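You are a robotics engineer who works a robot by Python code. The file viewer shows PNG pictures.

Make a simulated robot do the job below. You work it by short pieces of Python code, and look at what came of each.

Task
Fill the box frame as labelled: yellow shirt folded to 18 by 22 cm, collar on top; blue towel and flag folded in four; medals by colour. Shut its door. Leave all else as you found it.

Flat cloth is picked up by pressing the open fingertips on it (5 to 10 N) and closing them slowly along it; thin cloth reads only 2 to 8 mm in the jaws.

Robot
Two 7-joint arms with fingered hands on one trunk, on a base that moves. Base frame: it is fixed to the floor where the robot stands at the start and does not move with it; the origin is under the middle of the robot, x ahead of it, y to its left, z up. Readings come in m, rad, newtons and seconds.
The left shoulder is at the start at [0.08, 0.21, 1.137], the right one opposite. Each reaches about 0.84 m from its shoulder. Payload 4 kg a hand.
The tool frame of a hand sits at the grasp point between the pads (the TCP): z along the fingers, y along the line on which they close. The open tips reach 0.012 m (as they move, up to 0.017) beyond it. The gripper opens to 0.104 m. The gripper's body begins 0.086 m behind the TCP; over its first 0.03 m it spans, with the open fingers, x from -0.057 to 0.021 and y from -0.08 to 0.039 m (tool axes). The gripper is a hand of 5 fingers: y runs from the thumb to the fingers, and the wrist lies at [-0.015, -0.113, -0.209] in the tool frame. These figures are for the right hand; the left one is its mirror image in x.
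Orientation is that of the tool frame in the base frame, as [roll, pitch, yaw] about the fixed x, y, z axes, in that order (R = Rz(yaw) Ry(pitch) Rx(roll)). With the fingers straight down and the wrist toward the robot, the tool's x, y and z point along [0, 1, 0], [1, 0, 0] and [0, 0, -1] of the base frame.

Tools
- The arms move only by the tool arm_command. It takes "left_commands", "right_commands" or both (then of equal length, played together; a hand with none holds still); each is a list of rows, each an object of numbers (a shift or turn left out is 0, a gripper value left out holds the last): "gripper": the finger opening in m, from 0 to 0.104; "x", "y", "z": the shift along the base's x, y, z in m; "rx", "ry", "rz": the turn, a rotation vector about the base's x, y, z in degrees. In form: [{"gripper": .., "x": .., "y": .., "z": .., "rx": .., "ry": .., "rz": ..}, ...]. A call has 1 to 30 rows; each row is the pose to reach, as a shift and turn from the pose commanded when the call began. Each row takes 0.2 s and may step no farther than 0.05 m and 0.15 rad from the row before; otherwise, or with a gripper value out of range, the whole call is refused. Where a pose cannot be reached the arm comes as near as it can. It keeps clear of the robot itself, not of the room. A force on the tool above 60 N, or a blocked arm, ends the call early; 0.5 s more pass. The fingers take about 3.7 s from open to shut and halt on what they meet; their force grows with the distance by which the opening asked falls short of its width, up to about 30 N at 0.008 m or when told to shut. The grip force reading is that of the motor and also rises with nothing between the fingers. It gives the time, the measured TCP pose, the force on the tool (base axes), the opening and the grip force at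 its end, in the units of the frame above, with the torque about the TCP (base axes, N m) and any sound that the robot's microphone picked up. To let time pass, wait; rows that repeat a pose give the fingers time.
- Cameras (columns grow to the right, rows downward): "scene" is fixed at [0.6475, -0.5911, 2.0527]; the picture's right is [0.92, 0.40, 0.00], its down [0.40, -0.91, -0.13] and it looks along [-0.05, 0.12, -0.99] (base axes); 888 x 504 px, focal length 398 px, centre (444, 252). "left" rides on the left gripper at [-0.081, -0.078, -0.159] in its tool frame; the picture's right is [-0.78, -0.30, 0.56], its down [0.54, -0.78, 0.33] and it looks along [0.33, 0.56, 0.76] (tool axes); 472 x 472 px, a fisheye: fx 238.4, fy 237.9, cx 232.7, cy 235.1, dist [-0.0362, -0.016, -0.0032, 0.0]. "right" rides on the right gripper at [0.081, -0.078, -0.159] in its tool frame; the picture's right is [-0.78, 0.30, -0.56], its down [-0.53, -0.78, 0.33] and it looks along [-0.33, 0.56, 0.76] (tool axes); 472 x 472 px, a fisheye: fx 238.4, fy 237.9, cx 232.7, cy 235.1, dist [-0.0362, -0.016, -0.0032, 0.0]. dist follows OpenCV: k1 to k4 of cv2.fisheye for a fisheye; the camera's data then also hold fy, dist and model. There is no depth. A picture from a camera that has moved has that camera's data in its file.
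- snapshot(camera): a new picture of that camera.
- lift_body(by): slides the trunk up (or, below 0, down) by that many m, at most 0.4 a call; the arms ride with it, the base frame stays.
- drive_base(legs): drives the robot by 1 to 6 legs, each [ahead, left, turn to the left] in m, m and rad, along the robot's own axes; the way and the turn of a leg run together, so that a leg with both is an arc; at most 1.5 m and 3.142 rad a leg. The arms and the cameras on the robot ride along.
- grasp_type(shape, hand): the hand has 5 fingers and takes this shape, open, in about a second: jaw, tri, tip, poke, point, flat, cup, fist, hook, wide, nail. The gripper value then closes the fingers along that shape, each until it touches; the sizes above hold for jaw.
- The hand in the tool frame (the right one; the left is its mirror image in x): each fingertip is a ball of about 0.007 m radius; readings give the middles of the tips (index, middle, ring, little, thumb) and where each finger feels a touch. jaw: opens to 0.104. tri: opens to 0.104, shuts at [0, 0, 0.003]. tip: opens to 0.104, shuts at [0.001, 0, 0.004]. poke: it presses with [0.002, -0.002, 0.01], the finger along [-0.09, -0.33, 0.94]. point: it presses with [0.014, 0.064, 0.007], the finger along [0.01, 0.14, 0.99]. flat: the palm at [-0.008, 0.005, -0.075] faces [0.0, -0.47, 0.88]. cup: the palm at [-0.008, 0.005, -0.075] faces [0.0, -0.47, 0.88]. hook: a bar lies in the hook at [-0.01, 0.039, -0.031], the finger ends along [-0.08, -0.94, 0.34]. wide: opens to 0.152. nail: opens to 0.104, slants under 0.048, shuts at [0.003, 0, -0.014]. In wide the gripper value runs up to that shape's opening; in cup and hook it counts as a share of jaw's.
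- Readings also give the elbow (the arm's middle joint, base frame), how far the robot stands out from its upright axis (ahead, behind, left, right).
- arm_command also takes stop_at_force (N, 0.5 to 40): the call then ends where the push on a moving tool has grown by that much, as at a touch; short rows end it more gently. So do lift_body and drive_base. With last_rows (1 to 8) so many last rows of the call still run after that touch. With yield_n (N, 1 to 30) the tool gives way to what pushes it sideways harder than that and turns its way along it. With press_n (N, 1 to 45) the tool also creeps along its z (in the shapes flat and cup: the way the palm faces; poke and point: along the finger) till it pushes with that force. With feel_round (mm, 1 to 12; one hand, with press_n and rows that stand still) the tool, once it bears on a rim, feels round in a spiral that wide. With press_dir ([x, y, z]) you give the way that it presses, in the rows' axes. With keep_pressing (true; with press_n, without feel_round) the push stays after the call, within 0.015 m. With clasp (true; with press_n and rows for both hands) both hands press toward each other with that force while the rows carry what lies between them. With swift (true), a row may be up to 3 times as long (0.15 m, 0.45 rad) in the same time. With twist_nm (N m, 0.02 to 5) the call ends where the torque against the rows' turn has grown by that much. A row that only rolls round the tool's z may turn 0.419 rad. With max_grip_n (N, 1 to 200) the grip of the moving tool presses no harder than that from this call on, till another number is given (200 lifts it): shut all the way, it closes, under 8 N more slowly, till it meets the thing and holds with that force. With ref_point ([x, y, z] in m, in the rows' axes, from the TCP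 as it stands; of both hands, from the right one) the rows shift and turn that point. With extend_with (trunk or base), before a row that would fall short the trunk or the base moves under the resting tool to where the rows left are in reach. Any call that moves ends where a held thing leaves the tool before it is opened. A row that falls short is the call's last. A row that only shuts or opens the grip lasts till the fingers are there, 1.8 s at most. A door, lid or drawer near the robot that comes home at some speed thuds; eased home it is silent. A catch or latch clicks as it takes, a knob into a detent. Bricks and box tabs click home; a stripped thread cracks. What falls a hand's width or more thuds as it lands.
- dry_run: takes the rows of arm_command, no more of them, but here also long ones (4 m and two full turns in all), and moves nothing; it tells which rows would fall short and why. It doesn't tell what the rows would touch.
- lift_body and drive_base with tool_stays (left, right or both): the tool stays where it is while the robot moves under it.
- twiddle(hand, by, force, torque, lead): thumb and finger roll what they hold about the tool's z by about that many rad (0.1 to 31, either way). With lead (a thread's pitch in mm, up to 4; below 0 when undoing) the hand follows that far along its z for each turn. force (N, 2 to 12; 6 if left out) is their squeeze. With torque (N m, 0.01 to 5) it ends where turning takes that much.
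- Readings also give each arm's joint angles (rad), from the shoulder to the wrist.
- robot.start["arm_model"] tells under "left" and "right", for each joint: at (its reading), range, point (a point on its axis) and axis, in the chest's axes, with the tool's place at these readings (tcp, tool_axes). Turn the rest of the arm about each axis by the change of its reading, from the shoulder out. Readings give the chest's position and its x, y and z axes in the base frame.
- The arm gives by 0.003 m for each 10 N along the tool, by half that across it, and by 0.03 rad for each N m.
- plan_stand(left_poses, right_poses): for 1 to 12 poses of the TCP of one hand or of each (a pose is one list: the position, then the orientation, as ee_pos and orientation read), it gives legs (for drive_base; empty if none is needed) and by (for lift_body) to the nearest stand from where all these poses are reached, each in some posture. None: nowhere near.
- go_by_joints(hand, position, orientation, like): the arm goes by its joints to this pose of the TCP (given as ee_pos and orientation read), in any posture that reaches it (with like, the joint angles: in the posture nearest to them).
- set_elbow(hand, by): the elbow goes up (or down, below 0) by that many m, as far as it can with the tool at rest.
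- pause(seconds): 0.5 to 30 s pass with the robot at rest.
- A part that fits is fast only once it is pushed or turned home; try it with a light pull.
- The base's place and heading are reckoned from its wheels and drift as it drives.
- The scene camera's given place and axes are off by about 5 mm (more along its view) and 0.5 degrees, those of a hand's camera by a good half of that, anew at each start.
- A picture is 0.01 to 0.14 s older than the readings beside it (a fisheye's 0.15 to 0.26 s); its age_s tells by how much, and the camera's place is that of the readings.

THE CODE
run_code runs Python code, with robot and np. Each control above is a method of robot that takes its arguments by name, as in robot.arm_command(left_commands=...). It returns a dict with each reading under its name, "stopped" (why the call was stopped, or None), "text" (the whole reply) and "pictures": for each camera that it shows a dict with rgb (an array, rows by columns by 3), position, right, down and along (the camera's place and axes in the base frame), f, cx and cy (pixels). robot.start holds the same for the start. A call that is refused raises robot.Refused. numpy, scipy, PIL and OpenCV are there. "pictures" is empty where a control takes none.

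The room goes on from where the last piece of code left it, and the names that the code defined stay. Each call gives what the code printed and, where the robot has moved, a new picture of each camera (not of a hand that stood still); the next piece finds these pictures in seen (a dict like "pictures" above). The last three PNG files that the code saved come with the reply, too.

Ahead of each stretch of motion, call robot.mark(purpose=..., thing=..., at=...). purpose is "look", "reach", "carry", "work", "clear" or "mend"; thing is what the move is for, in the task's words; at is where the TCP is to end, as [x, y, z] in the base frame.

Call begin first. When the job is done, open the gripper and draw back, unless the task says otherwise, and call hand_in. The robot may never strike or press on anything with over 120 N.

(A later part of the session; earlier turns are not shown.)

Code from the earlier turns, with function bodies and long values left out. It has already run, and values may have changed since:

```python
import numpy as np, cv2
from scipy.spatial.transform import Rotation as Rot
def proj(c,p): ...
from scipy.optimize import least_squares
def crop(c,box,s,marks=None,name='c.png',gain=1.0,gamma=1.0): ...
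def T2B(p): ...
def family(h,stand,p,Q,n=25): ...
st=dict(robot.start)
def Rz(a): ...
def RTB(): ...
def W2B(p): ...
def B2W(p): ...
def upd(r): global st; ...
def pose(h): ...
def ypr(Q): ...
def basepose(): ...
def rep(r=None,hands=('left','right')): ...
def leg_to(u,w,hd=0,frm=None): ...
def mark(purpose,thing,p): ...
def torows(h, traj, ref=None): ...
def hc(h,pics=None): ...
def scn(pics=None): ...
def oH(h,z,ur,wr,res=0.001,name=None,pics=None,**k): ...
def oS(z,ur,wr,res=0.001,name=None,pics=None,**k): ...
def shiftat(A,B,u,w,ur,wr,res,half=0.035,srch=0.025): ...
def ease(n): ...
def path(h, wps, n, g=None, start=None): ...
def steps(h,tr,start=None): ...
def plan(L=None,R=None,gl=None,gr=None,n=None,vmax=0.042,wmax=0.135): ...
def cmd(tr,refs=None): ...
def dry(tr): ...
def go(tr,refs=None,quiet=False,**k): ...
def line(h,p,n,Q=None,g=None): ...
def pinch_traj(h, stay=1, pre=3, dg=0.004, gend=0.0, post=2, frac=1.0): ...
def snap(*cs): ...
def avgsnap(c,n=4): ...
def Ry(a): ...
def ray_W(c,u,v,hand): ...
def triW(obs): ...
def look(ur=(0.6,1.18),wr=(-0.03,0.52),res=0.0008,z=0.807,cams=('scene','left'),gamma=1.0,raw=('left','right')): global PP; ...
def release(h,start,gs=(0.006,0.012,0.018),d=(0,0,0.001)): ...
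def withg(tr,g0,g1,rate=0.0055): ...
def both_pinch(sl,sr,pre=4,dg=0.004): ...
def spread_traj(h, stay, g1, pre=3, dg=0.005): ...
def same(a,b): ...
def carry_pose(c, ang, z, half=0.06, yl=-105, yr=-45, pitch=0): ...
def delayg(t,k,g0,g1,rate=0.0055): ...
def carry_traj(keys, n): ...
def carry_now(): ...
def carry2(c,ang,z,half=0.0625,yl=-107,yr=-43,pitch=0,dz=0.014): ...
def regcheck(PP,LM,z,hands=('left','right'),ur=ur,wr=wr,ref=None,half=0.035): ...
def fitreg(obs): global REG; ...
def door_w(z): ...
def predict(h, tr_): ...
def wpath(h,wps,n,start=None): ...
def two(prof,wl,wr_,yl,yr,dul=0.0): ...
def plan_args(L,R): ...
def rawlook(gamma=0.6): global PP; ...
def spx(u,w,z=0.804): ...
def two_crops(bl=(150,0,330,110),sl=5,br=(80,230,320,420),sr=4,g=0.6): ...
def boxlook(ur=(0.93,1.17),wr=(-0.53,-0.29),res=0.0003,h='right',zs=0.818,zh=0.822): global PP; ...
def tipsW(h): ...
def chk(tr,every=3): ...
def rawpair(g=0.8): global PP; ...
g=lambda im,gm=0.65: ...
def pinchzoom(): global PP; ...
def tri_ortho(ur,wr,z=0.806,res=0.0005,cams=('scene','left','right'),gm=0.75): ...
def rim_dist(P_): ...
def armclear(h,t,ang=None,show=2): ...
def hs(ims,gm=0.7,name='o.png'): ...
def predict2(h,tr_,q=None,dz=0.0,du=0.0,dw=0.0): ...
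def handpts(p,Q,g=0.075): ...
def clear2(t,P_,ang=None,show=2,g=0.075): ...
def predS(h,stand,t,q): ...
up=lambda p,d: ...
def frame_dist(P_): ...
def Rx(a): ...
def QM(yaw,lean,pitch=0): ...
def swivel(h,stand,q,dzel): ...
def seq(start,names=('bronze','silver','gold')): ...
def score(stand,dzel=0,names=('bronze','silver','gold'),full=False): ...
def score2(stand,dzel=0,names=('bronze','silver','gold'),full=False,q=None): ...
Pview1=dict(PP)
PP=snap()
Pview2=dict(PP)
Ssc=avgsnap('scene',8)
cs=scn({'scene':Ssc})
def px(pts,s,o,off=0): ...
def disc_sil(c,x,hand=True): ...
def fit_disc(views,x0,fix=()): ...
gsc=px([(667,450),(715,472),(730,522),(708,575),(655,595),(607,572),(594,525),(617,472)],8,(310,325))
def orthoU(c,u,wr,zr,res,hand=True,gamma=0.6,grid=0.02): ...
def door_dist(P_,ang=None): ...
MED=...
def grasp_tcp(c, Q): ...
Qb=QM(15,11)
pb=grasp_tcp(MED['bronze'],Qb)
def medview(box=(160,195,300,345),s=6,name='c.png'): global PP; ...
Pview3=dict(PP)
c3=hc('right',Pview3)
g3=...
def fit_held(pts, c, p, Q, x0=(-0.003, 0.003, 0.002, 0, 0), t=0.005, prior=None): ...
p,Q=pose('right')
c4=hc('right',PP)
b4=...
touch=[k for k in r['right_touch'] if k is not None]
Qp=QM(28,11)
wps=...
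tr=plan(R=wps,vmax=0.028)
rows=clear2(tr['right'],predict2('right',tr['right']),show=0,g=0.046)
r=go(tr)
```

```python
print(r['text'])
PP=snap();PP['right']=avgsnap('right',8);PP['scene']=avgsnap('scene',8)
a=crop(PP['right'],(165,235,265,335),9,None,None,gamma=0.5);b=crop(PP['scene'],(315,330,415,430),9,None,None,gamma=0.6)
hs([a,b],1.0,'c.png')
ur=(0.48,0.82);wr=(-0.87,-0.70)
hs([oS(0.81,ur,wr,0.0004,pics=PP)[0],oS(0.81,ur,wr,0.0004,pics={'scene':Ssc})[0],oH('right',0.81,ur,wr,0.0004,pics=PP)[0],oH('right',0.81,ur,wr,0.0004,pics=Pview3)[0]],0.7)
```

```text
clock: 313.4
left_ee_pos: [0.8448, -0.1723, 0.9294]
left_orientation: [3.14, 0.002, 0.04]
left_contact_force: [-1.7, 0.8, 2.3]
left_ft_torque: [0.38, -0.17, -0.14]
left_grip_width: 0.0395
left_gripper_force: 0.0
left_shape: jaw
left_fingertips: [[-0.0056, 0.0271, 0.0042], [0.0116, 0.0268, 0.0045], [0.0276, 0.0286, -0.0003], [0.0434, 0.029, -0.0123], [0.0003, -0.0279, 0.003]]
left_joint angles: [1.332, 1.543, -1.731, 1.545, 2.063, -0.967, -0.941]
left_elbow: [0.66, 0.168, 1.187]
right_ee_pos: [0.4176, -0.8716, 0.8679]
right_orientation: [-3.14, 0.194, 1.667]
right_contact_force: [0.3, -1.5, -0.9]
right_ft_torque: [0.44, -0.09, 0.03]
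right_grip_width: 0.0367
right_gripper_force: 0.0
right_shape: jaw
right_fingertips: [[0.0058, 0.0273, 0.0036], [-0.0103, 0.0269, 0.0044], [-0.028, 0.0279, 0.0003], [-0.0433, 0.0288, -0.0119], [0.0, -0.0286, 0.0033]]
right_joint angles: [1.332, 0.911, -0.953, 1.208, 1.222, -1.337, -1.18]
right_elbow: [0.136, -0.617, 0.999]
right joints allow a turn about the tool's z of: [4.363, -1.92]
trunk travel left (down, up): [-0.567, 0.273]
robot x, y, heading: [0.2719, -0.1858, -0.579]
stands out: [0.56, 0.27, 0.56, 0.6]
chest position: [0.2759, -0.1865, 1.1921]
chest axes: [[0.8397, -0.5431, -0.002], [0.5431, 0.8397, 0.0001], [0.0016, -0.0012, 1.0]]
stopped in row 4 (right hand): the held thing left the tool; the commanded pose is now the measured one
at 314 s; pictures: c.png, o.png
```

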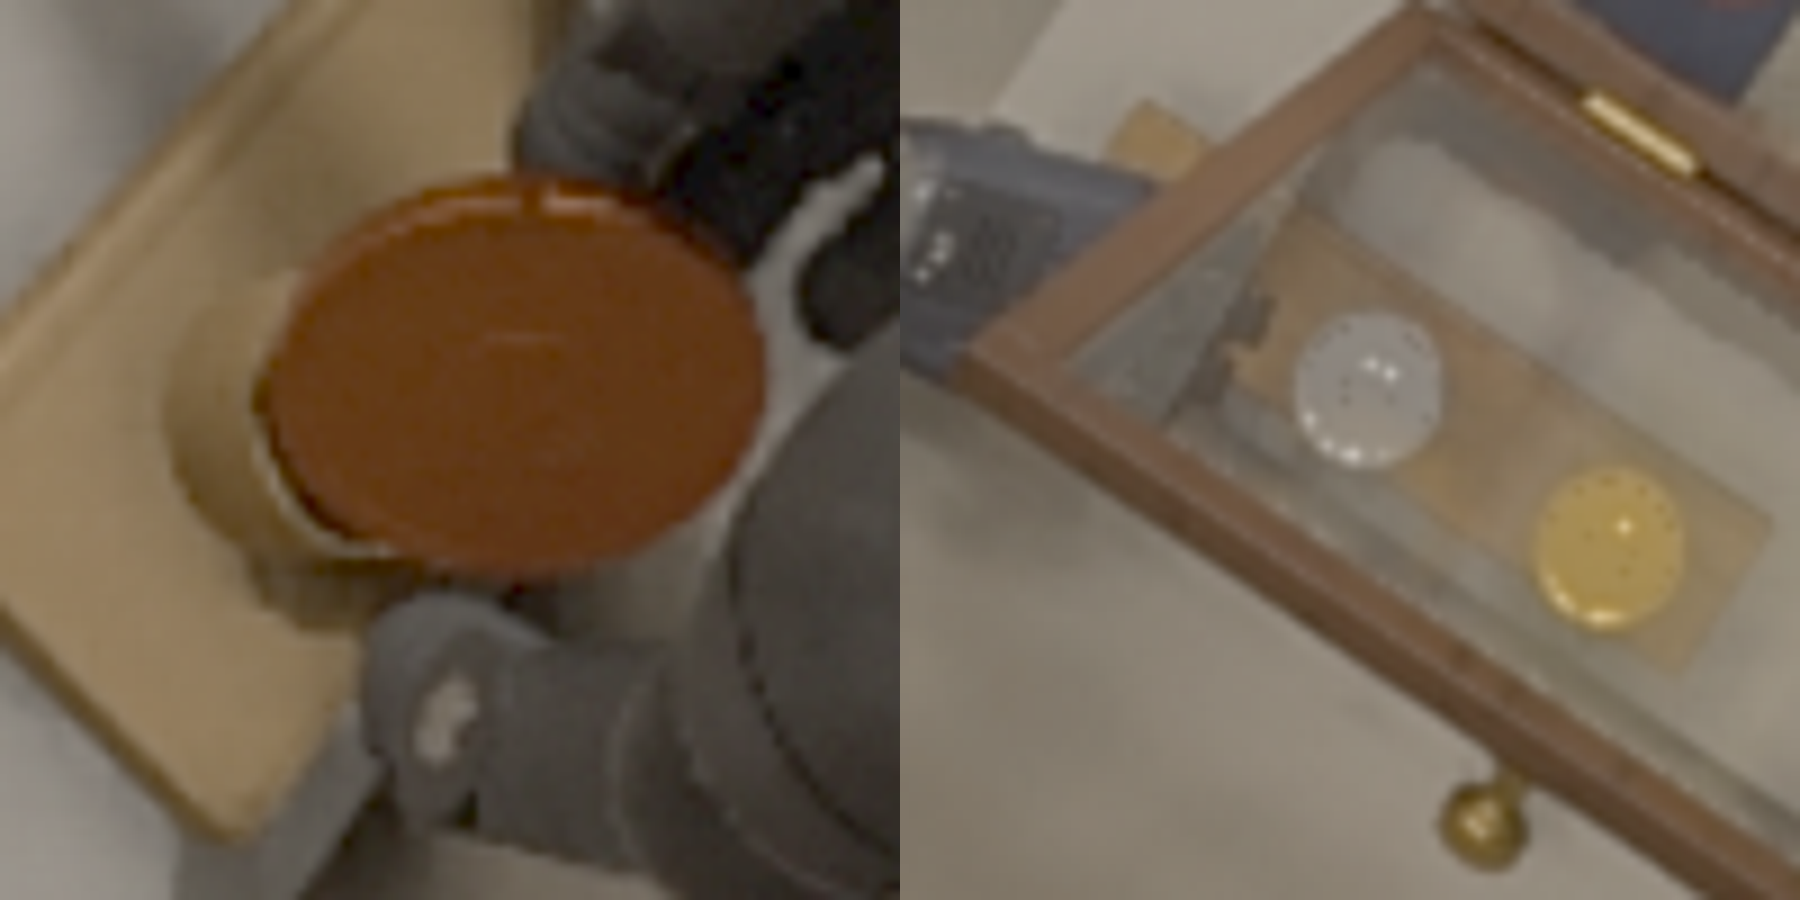

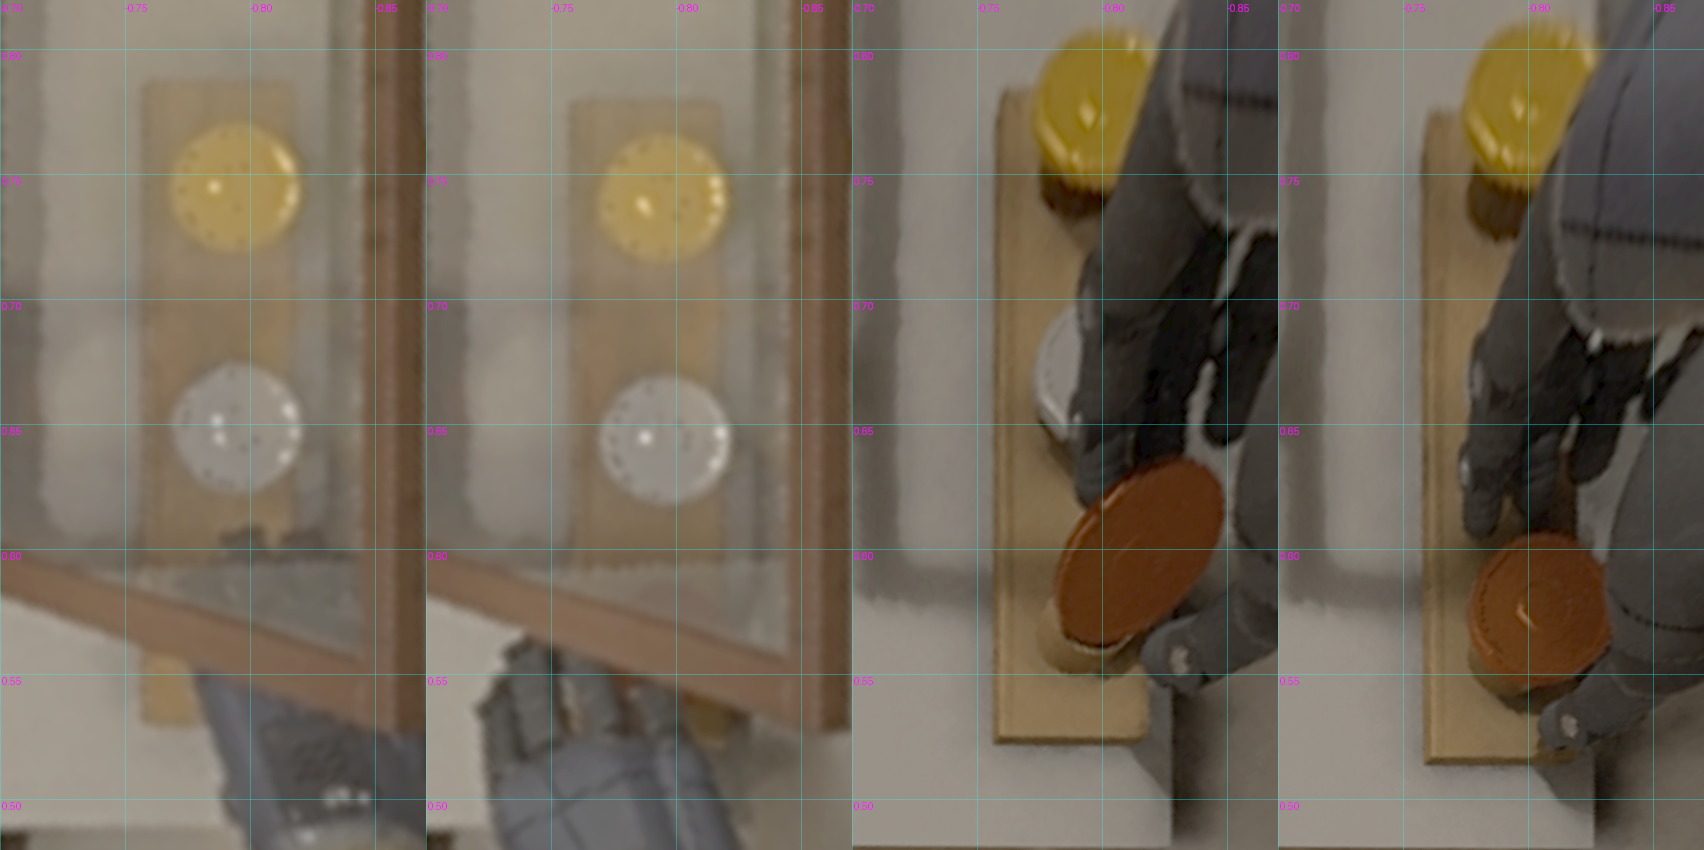

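```python
import inspect
print(pose('right'))
print(st['right_fingertips'])
print(st.keys())
```

```text
(array([ 0.5554, -0.7846,  0.8679]), array([[-0.2559,  0.9655,  0.0487],
       [ 0.9473,  0.2605, -0.1865],
       [-0.1928, -0.0016, -0.9812]]))
[[0.0058, 0.0273, 0.0036], [-0.0103, 0.0269, 0.0044], [-0.028, 0.0279, 0.0003], [-0.0433, 0.0288, -0.0119], [0.0, -0.0286, 0.0033]]
dict_keys(['stopped', 'text', 'clock', 'left_ee_pos', 'left_orientation', 'left_contact_force', 'left_ft_torque', 'left_grip_width', 'left_gripper_force', 'left_shape', 'left_fingertips', 'left_joint angles', 'left_elbow', 'right_ee_pos', 'right_orientation', 'right_contact_force', 'right_ft_torque', 'right_grip_width', 'right_gripper_force', 'right_shape', 'right_fingertips', 'right_joint angles', 'right_elbow', 'trunk travel left (down, up)', 'robot x, y, heading', 'stands out', 'chest position', 'chest axes', 'pictures', 'arm_model', "left joints allow a turn about the tool's z of", "right joints allow a turn about the tool's z of", 'stopped in row 9 (left hand)', 'left_mean force', 'right_mean force', 'left_touch', 'right_touch', 'stopped in row 5 (left hand)', 'stopped in row 8 (right hand)', 'stopped in row 4 (right hand)'])
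at 314 s; pictures: none, as the robot has not moved
```

```python
PP={'right':avgsnap('right',8),'scene':avgsnap('scene',8),'left':avgsnap('left',4)}
crop(PP['right'],(0,0,472,472),2,None,'a.png',gamma=0.6)
crop(PP['right'],(150,200,310,360),6,None,'b.png',gamma=0.5)
c=scn(PP)
```

```text
at 314 s; pictures: a.png, b.png
```

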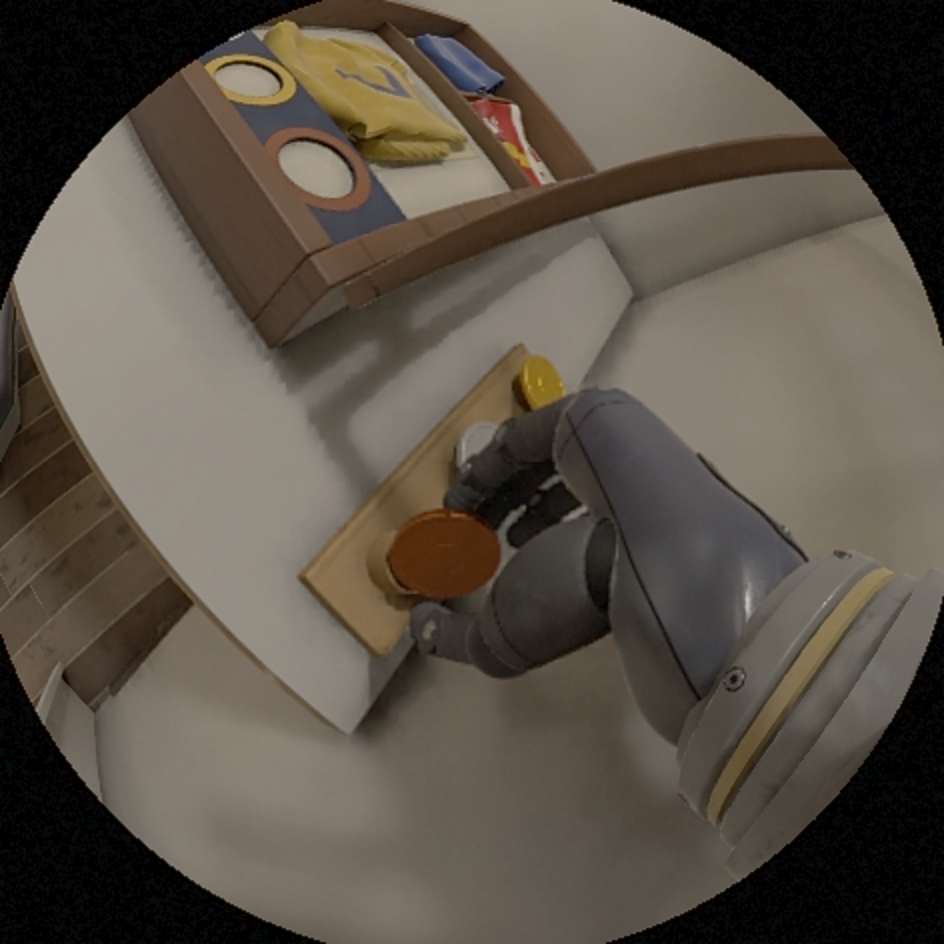

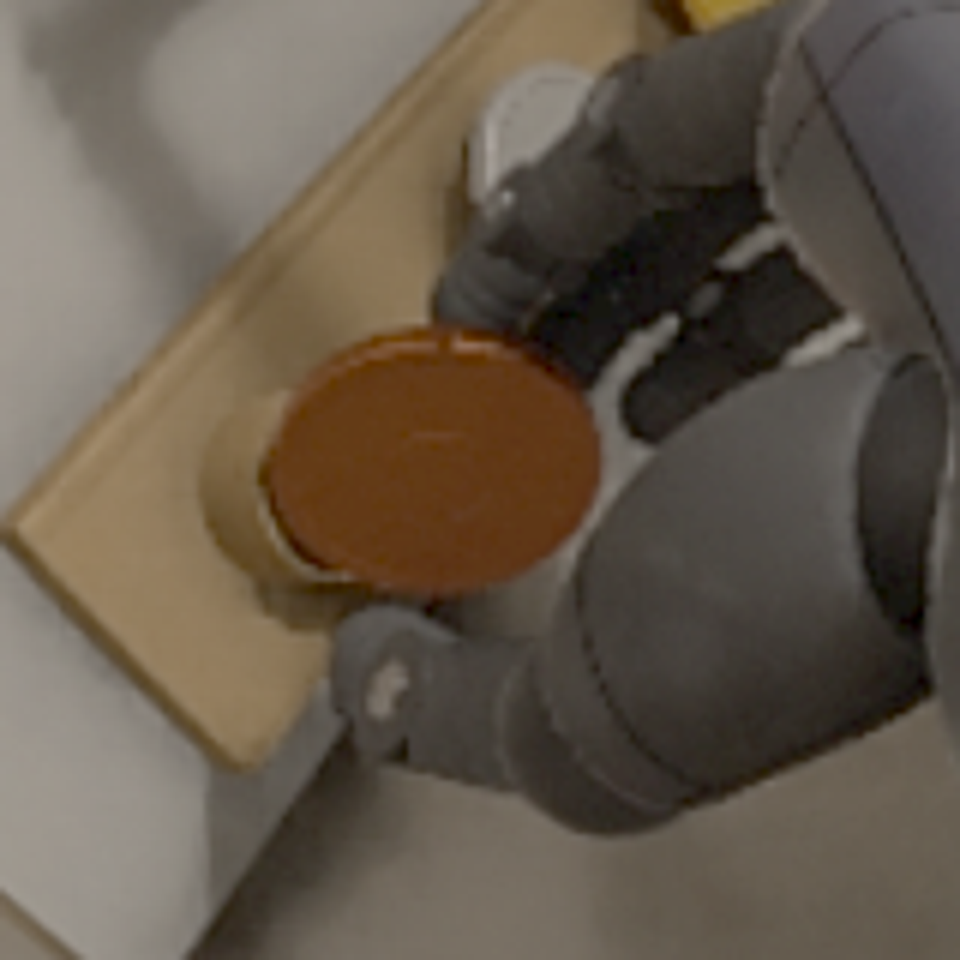

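```python
pts=px([(440,326),(520,338),(580,385),(602,450),(585,515),(520,575),(440,598),(370,590),(310,555),(272,495),(275,450),(310,385),(370,342)],6,(150,200))
p,Q=pose('right');cR=hc('right',PP)
sols=[]
for a in (-1.2,-0.6,0,0.6,1.2):
    for b in (-1.2,-0.6,0,0.6,1.2):
        try:
            x,n,t,e,C=fit_held(pts,cR,p,Q,x0=(-0.008,0.008,0.015,a,b))
            nW=Q@n; nW=nW*np.sign(nW[2])
            sols.append((round(e,2),tuple(np.round(C,4)),tuple(np.round(nW,2)),tuple(np.round(x,4))))
        except Exception as ex: pass
for s in sorted(set(sols))[:14]: print(s)
print([np.round(p+Q@np.array(k),4) for k in st['right_fingertips']])
cS=scn(PP)
uv=proj(cS,T2B(np.array([0.57,-0.79,0.84])));print(uv)
crop(PP['scene'],(int(uv[0])-40,int(uv[1])-40,int(uv[0])+40,int(uv[1])+40),10,None,'a.png',gamma=0.6)
print(B2W(cR['position']))
```

```text
(np.float64(0.64), (np.float64(0.5677), np.float64(-0.791), np.float64(0.8494)), (np.float64(-0.79), np.float64(-0.2), np.float64(0.59)), (np.float64(-0.0057), np.float64(0.0103), np.float64(0.0199)))
(np.float64(0.64), (np.float64(0.5678), np.float64(-0.791), np.float64(0.8493)), (np.float64(-0.79), np.float64(-0.2), np.float64(0.58)), (np.float64(-0.0057), np.float64(0.0103), np.float64(0.02)))
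(np.float64(0.69), (np.float64(0.5692), np.float64(-0.789), np.float64(0.8494)), (np.float64(-0.03), np.float64(0.84), np.float64(0.53)), (np.float64(-0.0041), np.float64(0.0123), np.float64(0.0197)))
(np.float64(0.69), (np.float64(0.5692), np.float64(-0.7889), np.float64(0.8495)), (np.float64(-0.03), np.float64(0.84), np.float64(0.54)), (np.float64(-0.0041), np.float64(0.0122), np.float64(0.0196)))
(np.float64(0.69), (np.float64(0.5693), np.float64(-0.789), np.float64(0.8492)), (np.float64(-0.03), np.float64(0.85), np.float64(0.53)), (np.float64(-0.0042), np.float64(0.0123), np.float64(0.0198)))
(np.float64(44.83), (np.float64(0.5514), np.float64(-0.0039), np.float64(1.8302)), (np.float64(-0.13), np.float64(0.46), np.float64(0.88)), (np.float64(0.5551), np.float64(0.198), np.float64(-1.09)))
(np.float64(55.79), (np.float64(0.4797), np.float64(0.2473), np.float64(1.8144)), (np.float64(-0.33), np.float64(0.93), np.float64(0.16)), (np.float64(0.8143), np.float64(0.1942), np.float64(-1.1249)))
(np.float64(59.28), (np.float64(0.6842), np.float64(0.2362), np.float64(2.384)), (np.float64(0.12), np.float64(0.9), np.float64(0.42)), (np.float64(0.6417), np.float64(0.3879), np.float64(-1.6718)))
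(np.float64(61.27), (np.float64(0.5164), np.float64(-0.0012), np.float64(1.7917)), (np.float64(0.58), np.float64(-0.79), np.float64(0.21)), (np.float64(0.5739), np.float64(0.165), np.float64(-1.0545)))
(np.float64(138.74), (np.float64(-1.2609), np.float64(-1.3039), np.float64(1.0533)), (np.float64(-0.39), np.float64(-0.14), np.float64(0.91)), (np.float64(-0.0629), np.float64(-1.8892), np.float64(-0.1736)))
(np.float64(293.62), (np.float64(0.4735), np.float64(-0.6835), np.float64(1.0072)), (np.float64(0.03), np.float64(0.58), np.float64(0.81)), (np.float64(0.0899), np.float64(-0.0529), np.float64(-0.1596)))
[array([ 0.5805, -0.7726,  0.8632]), array([ 0.5842, -0.7881,  0.8655]), array([ 0.5895, -0.8039,  0.873 ]), array([ 0.5937, -0.8159,  0.8879]), array([ 0.528 , -0.7926,  0.8647])]
[343.4984 358.3533]
[ 0.4531 -0.6987  1.0111]
at 314 s; pictures: a.png
```

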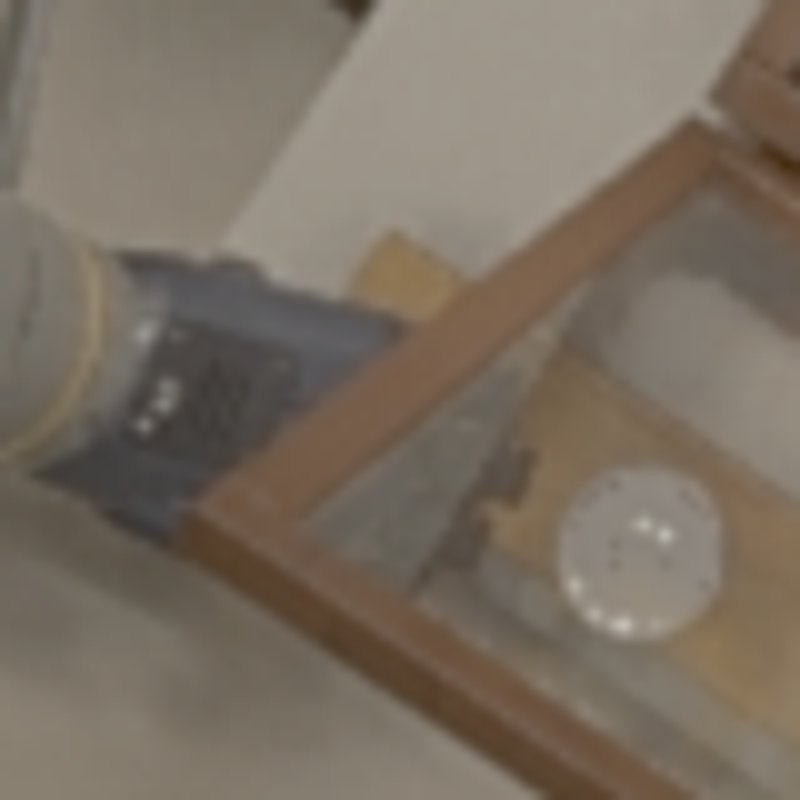

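```python
PP={'right':avgsnap('right',16),'scene':PP['scene'],'left':PP['left']}
crop(PP['right'],(175,245,255,325),12,None,'a.png',gamma=0.55,gain=1.3)
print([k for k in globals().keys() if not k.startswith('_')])
print(st['text'][-1500:])
```

```text
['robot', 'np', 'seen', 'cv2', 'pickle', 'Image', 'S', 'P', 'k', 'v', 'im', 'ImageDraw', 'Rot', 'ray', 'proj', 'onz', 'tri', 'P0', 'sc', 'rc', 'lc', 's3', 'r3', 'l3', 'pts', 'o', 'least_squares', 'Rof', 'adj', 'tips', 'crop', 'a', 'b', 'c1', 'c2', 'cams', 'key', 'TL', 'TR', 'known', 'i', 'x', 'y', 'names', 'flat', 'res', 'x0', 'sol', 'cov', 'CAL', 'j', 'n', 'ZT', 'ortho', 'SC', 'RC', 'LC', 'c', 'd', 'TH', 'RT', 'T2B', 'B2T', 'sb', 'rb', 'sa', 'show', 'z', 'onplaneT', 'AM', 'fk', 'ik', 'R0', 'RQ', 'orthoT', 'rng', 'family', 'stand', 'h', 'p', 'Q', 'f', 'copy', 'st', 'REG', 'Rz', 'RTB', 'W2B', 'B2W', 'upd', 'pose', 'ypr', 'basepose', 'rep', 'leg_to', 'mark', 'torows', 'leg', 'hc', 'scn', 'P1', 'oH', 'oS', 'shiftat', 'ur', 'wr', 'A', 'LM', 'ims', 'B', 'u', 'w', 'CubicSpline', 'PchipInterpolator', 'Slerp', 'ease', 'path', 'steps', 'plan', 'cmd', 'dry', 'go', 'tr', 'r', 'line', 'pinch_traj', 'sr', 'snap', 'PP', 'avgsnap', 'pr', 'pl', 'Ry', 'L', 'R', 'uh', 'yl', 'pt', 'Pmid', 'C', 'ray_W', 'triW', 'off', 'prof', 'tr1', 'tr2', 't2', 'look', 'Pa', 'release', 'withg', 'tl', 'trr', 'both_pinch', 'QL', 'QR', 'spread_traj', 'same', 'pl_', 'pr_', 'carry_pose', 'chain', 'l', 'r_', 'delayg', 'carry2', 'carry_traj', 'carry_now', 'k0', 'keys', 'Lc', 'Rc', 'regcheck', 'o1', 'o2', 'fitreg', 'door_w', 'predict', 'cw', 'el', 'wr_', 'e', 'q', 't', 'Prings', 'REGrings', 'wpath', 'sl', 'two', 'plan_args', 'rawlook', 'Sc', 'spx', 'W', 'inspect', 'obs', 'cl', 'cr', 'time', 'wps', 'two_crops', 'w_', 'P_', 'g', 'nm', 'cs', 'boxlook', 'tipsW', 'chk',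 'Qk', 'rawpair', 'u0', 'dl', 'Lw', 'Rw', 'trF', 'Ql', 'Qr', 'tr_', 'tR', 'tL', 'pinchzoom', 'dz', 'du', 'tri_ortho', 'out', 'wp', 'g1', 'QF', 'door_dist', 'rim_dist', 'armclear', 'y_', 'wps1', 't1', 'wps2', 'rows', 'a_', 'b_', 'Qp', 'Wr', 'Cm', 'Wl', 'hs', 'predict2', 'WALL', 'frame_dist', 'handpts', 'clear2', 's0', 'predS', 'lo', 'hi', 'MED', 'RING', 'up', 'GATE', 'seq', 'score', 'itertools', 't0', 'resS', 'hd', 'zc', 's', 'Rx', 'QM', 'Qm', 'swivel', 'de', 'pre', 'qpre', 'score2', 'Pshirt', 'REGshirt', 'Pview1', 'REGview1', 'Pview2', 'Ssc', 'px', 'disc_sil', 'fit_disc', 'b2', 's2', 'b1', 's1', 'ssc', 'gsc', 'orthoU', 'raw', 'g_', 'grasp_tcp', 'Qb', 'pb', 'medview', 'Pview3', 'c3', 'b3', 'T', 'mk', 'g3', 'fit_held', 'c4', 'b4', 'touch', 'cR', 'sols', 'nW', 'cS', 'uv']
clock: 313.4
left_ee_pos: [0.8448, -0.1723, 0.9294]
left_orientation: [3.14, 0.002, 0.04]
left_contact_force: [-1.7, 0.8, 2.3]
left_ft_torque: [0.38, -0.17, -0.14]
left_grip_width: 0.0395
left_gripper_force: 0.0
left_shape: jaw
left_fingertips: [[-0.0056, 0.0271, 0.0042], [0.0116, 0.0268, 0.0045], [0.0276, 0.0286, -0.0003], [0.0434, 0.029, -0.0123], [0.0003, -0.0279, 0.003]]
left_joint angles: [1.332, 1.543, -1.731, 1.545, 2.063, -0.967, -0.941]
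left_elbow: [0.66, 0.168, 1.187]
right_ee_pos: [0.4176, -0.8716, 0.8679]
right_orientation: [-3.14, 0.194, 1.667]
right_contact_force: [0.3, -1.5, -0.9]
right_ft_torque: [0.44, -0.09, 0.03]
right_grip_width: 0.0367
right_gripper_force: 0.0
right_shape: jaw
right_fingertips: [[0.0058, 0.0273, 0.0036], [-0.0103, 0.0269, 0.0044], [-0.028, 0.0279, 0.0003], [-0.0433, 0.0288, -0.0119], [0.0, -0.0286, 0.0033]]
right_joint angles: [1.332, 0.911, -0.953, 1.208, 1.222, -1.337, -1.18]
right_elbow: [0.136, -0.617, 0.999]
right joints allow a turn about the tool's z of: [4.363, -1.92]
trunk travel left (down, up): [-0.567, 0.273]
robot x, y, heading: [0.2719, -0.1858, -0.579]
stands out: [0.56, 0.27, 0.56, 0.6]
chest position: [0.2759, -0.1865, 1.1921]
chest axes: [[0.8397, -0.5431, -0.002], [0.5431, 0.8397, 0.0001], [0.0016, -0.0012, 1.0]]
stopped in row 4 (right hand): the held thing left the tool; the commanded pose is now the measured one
at 314 s; pictures: a.png
```

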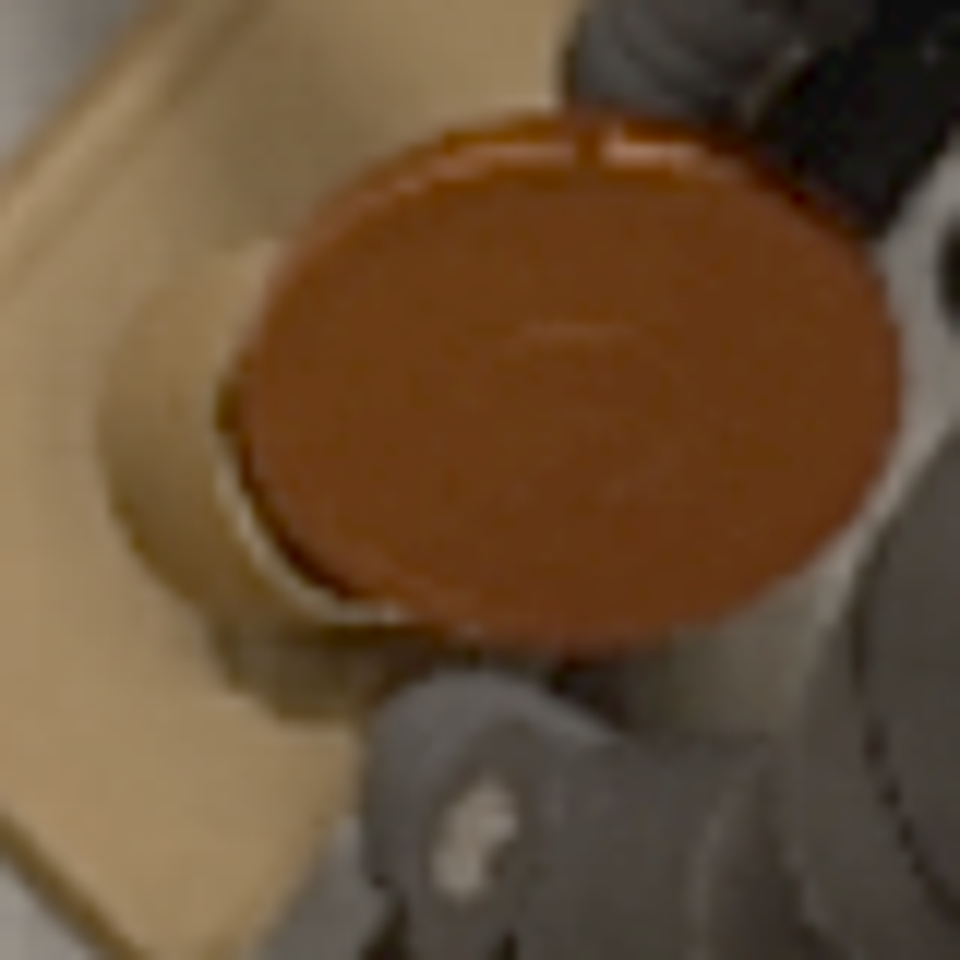

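```python
cR=hc('right',PP)
top=px([(228,385),(220,430),(225,480),(255,545),(310,600),(380,615)],12,(175,245))
base=px([(165,290),(120,345),(100,430),(120,510),(190,595)],12,(175,245))
def onW(c,uv,z):
    o,d=ray_W(c,uv[0],uv[1],True);return o+d*(z-o[2])/d[2]
def circ(P,r=None):
    P=np.array(P)[:,:2]
    f=(lambda x:np.hypot(*(P-x[:2]).T)-(x[2] if r is None else r))
    s=least_squares(f,[0.57,-0.79,0.018]);return np.round(s.x,4),round(float(np.std(s.fun)),4)
for z in (0.808,0.81,0.812,0.815): print('base',z,circ([onW(cR,q,z) for q in base]),circ([onW(cR,q,z) for q in base],0.018))
for z in (0.824,0.8265,0.829,0.832): print('top',z,circ([onW(cR,q,z) for q in top]),circ([onW(cR,q,z) for q in top],0.018))
pts=px([(570,108),(700,125),(820,195),(885,290),(903,385),(880,490),(810,570),(700,630),(580,652),(460,635),(350,590),(270,510),(240,420),(275,290),(350,195),(450,135)],12,(175,245))
p,Q=pose('right')
def medfit(pts,c,x0,r=0.025,t=0.005,extra=None):
    # x = centre (W), normal as (nx,ny)/nz-free angles
    def geom(x):
        R_=Rot.from_rotvec([x[3],x[4],0]).as_matrix();return x[:3],R_
    def f(x):
        C,R_=geom(x);a=np.linspace(0,2*np.pi,90,endpoint=False)
        P_=np.vstack([C+np.c_[r*np.cos(a),r*np.sin(a),np.full(90,z)]@R_.T for z in (t/2,-t/2)])
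        H=cv2.convexHull(proj(c,W2B(P_)).astype(np.float32))
        out=[cv2.pointPolygonTest(H,(float(a),float(b)),True)/0.3 for a,b in pts]
        if extra: out+=list(extra(C,R_))
        return np.array(out)
    x=np.array(x0,float);h_=np.array([1e-4]*3+[3e-3]*2)
    for it in range(30):
        J=np.array([(f(x+h_[i]*np.eye(5)[i])-f(x-h_[i]*np.eye(5)[i]))/(2*h_[i]) for i in range(5)]).T
        x=x-np.linalg.solve(J.T@J+np.diag(0.01/h_**2*1e-3),J.T@f(x))
    C,R_=geom(x);return C,R_[:,2],np.sqrt(np.mean(f(x)**2))
TP=[p+Q@np.array(k) for k in st['right_fingertips']]
for r_,t_ in ((0.025,0.005),(0.025,0.004),(0.0245,0.005),(0.024,0.005),(0.024,0.004)):
    C,n,e=medfit(pts,cR,(0.5677,-0.791,0.8494,0.23,-0.9),r_,t_)
    dn=np.array([0,0,-1.])+n*n[2];dn/=np.linalg.norm(dn)
    print(r_,t_,np.round(C,4),np.round(n,2),round(e,2),'low',np.round(C+r_*dn-n*t_/2,4),'tips',[(round((k-C)@n,4),round(np.linalg.norm(np.cross(k-C,n)),4)) for k in (TP[0],TP[1],TP[4])])
print(np.round(pb,4),MED,touch)
mk=proj(cR,W2B(np.array(TP)));crop(PP['right'],(160,215,300,345),7,mk,'a.png',gamma=0.5)
```

```text
base 0.808 (array([ 0.567 , -0.7899,  0.0152]), 0.0001) (array([ 0.5695, -0.7922,  0.018 ]), 0.0006)
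base 0.81 (array([ 0.5659, -0.789 ,  0.015 ]), 0.0001) (array([ 0.5685, -0.7914,  0.018 ]), 0.0007)
base 0.812 (array([ 0.5647, -0.7881,  0.0149]), 0.0001) (array([ 0.5675, -0.7907,  0.018 ]), 0.0007)
base 0.815 (array([ 0.5631, -0.7867,  0.0147]), 0.0001) (array([ 0.566 , -0.7895,  0.018 ]), 0.0007)
top 0.824 (array([ 0.566 , -0.7912,  0.0143]), 0.0001) (array([ 0.5703, -0.7918,  0.018 ]), 0.0006)
top 0.8265 (array([ 0.5644, -0.7899,  0.0141]), 0.0001) (array([ 0.5691, -0.7906,  0.018 ]), 0.0006)
top 0.829 (array([ 0.5629, -0.7887,  0.0139]), 0.0001) (array([ 0.5678, -0.7894,  0.018 ]), 0.0007)
top 0.832 (array([ 0.5611, -0.7872,  0.0137]), 0.0001) (array([ 0.5662, -0.788 ,  0.018 ]), 0.0007)
0.025 0.005 [ 0.5681 -0.7912  0.8488] [-0.82 -0.17  0.55] 1.02 low [ 0.5567 -0.7935  0.8265] tips [(np.float64(-0.0053), np.float64(0.026)), (np.float64(-0.0045), np.float64(0.023)), (np.float64(0.0419), np.float64(0.0107))]
0.025 0.004 [ 0.5677 -0.7908  0.8494] [-0.81 -0.15  0.56] 1.01 low [ 0.5555 -0.7931  0.8276] tips [(np.float64(-0.0055), np.float64(0.0256)), (np.float64(-0.0049), np.float64(0.0227)), (np.float64(0.0412), np.float64(0.0109))]
0.0245 0.005 [ 0.5659 -0.7894  0.852 ] [-0.82 -0.17  0.55] 1.03 low [ 0.5548 -0.7916  0.8301] tips [(np.float64(-0.0086), np.float64(0.0233)), (np.float64(-0.0078), np.float64(0.0214)), (np.float64(0.0386), np.float64(0.011))]
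0.024 0.005 [ 0.5636 -0.7875  0.8552] [-0.82 -0.17  0.55] 1.03 low [ 0.5528 -0.7898  0.8337] tips [(np.float64(-0.0119), np.float64(0.0207)), (np.float64(-0.0111), np.float64(0.0202)), (np.float64(0.0353), np.float64(0.0119))]
0.024 0.004 [ 0.5632 -0.7872  0.8558] [-0.82 -0.15  0.56] 1.01 low [ 0.5516 -0.7894  0.8348] tips [(np.float64(-0.0122), np.float64(0.0204)), (np.float64(-0.0116), np.float64(0.0201)), (np.float64(0.0345), np.float64(0.0125))]
[ 0.5612 -0.7897  0.8322] {'bronze': array([ 0.562 , -0.7925,  0.8285]), 'silver': array([ 0.645 , -0.7915,  0.8285]), 'gold': array([ 0.74  , -0.791 ,  0.8285])} [[0.005, 0.0269, -0.0003], [-0.009, 0.026, 0.0024], [0.0005, -0.0206, 0.0027]]
at 314 s; pictures: a.png
```

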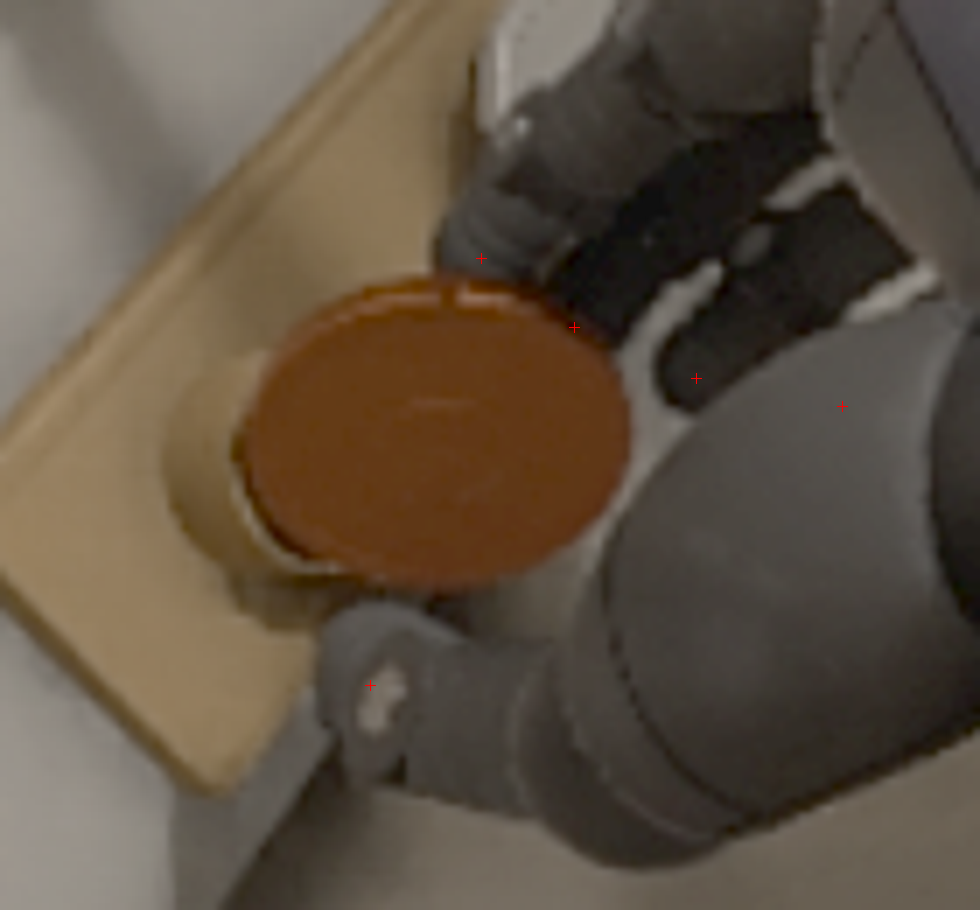

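```python
print(type(Ssc), Ssc.keys() if isinstance(Ssc,dict) else '', list(Pview1.keys()), list(Pview2.keys()), list(Pview3.keys()))
S0=robot.start['pictures']['scene']
S1=avgsnap('scene',8)
box=(315,325,425,425)
a=crop(Ssc if 'rgb' in Ssc else Ssc['scene'],box,7,None,None);b=crop(S1,box,7,None,None)
hs([a,b],0.7,'a.png')
for nm,V in (('1',Pview1),('2',Pview2),('3',Pview3)):
    print(nm,B2W(hc('right',V)['position']))
hs([crop(V['right'],(120,130,340,350),3,None,None) for V in (Pview1,Pview2,Pview3)],0.55,'b.png')
```

```text
<class 'dict'> dict_keys(['position', 'right', 'down', 'along', 'f', 'cx', 'cy', 'age_s', 'rgb']) ['scene', 'left', 'right'] ['scene', 'left', 'right'] ['right']
1 [ 0.5842 -0.3738  1.1599]
2 [ 0.3875 -0.6778  1.0235]
3 [ 0.4587 -0.704   0.9747]
at 314 s; pictures: a.png, b.png
```

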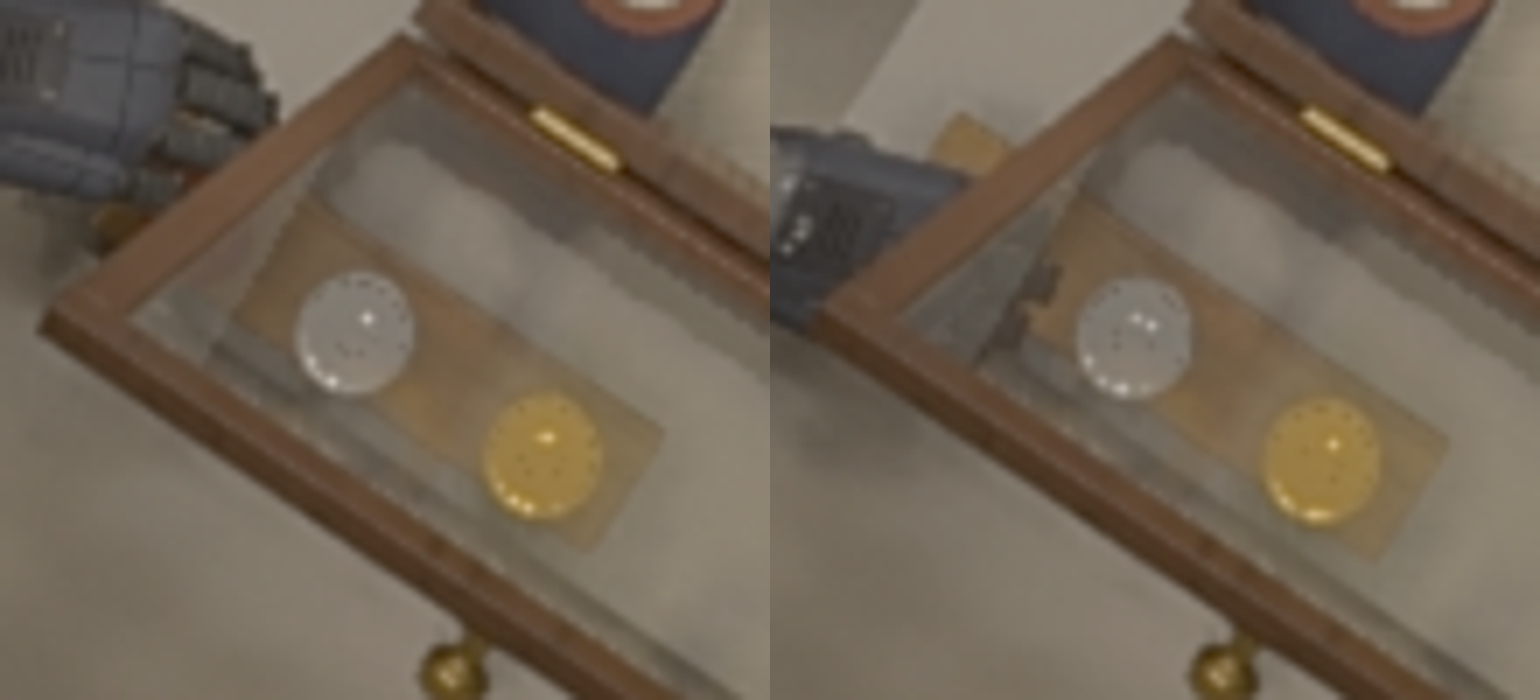

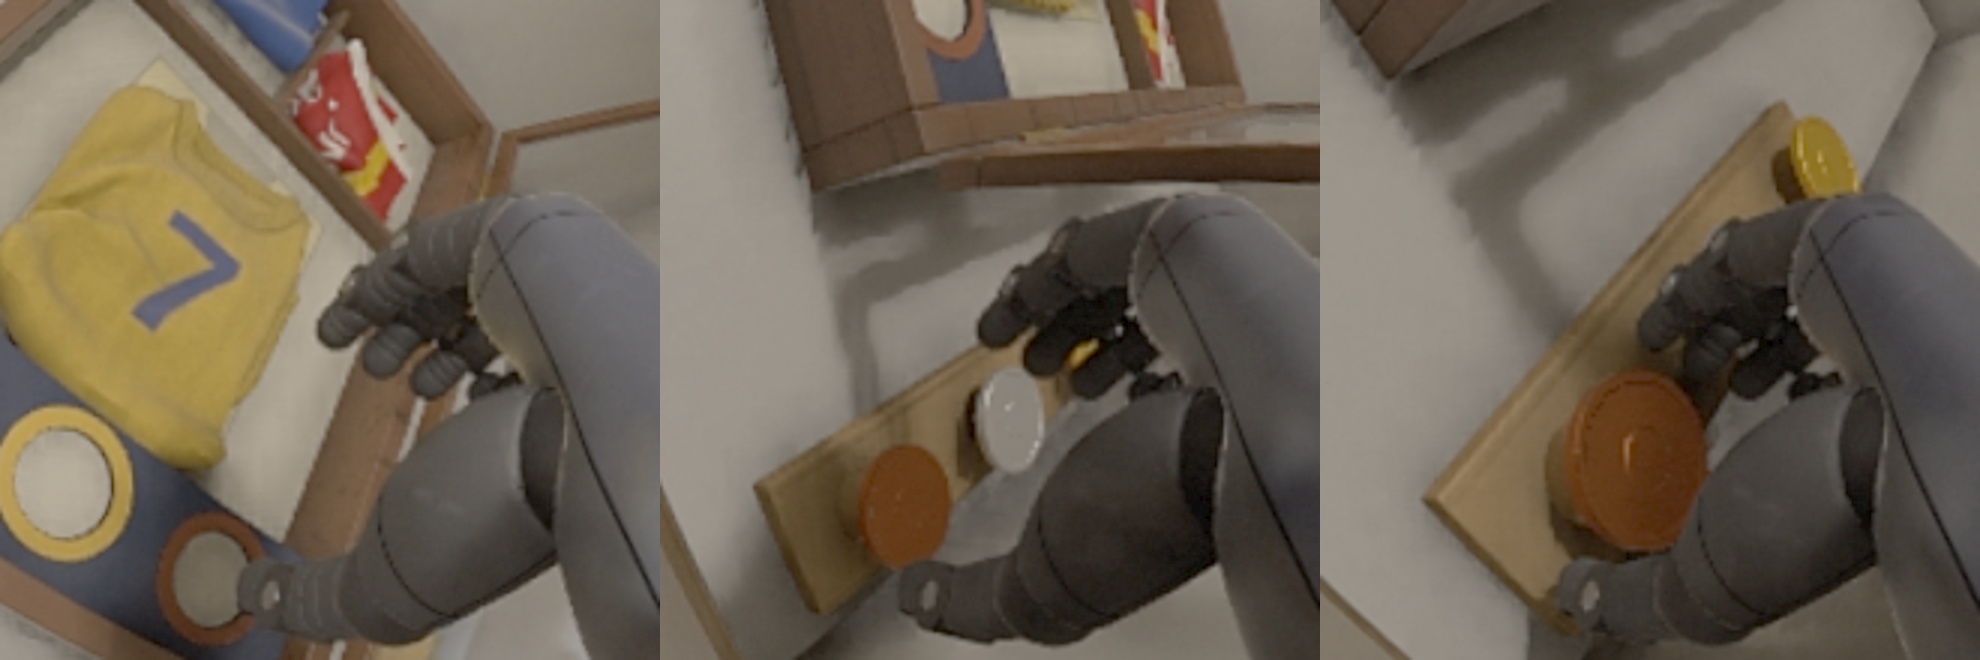

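```python
p,Q=pose('right')
Pp=np.array([0.565,-0.789,0]);ey=np.array([0.9655,0.2605,0]);ex=np.array([-0.2605,0.9655,0])
def tcp_for(s,lat,z,g):
    m=np.array([-0.0023,g/2+0.0078,0.0042])
    return Pp+s*ey+lat*ex+[0,0,z]-Qb@m
g0=0.039
keys_=[(0.0191,0.0042,0.8644,0.039),(0.0235,0.0035,0.8625,0.045),(0.028,0.003,0.859,0.051),(0.0312,0.002,0.8545,0.056),(0.032,0.0015,0.850,0.058),(0.0318,0.001,0.8455,0.058),(0.031,0.0005,0.841,0.058),(0.0305,0,0.837,0.058),(0.030,0,0.8335,0.058),(0.030,0,0.831,0.058),(0.030,0,0.830,0.058)]
for k in keys_: print(np.round(tcp_for(*k),4))
print(p, np.abs(Q-Qb).max())
```

```text
[ 0.5552 -0.7841  0.8681]
[ 0.5567 -0.7844  0.8662]
[ 0.5583 -0.7845  0.8627]
[ 0.5592 -0.7853  0.8582]
[ 0.5592 -0.7858  0.8537]
[ 0.5591 -0.7863  0.8492]
[ 0.5585 -0.787   0.8447]
[ 0.5581 -0.7876  0.8407]
[ 0.5576 -0.7878  0.8372]
[ 0.5576 -0.7878  0.8347]
[ 0.5576 -0.7878  0.8337]
[ 0.5554 -0.7846  0.8679] 0.0022223927303521573
at 314 s; pictures: none, as the robot has not moved
```

```python
p,Q=pose('right');print(p,st['clock'])
tr={'right':[(tcp_for(*k),Qb,k[3]) for k in keys_[1:]]}
mark('mend','bronze medal',tr['right'][-1][0])
r=go(tr,stop_at_force=8)
print(r.get('right_touch'),st['right_fingertips'])
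medview((160,205,310,345),6,'a.png')
```

```text
[ 0.5554 -0.7846  0.8679] 313.4
stopped: None t 316.2
  > right joints allow a turn about the tool's z of: [4.189, -1.745]
right [ 0.5575 -0.7878  0.8334] [ 15.1  -0.2 -11. ] F [0.5 0.2 0.4] g 0.0582 0.0 el [ 0.24 -0.57  0.99] q [ 1.31  0.87 -0.96  1.13  1.21 -1.28 -1.25]
base [  0.297  -0.133 -23.57 ] chest z 1.1921
None [[0.0056, 0.0359, 0.0047], [-0.0105, 0.0363, 0.0044], [-0.0286, 0.0369, 0.0003], [-0.0434, 0.0386, -0.0122], [0.0, -0.0368, 0.0026]]
at 316 s; pictures: scene, right, a.png
```

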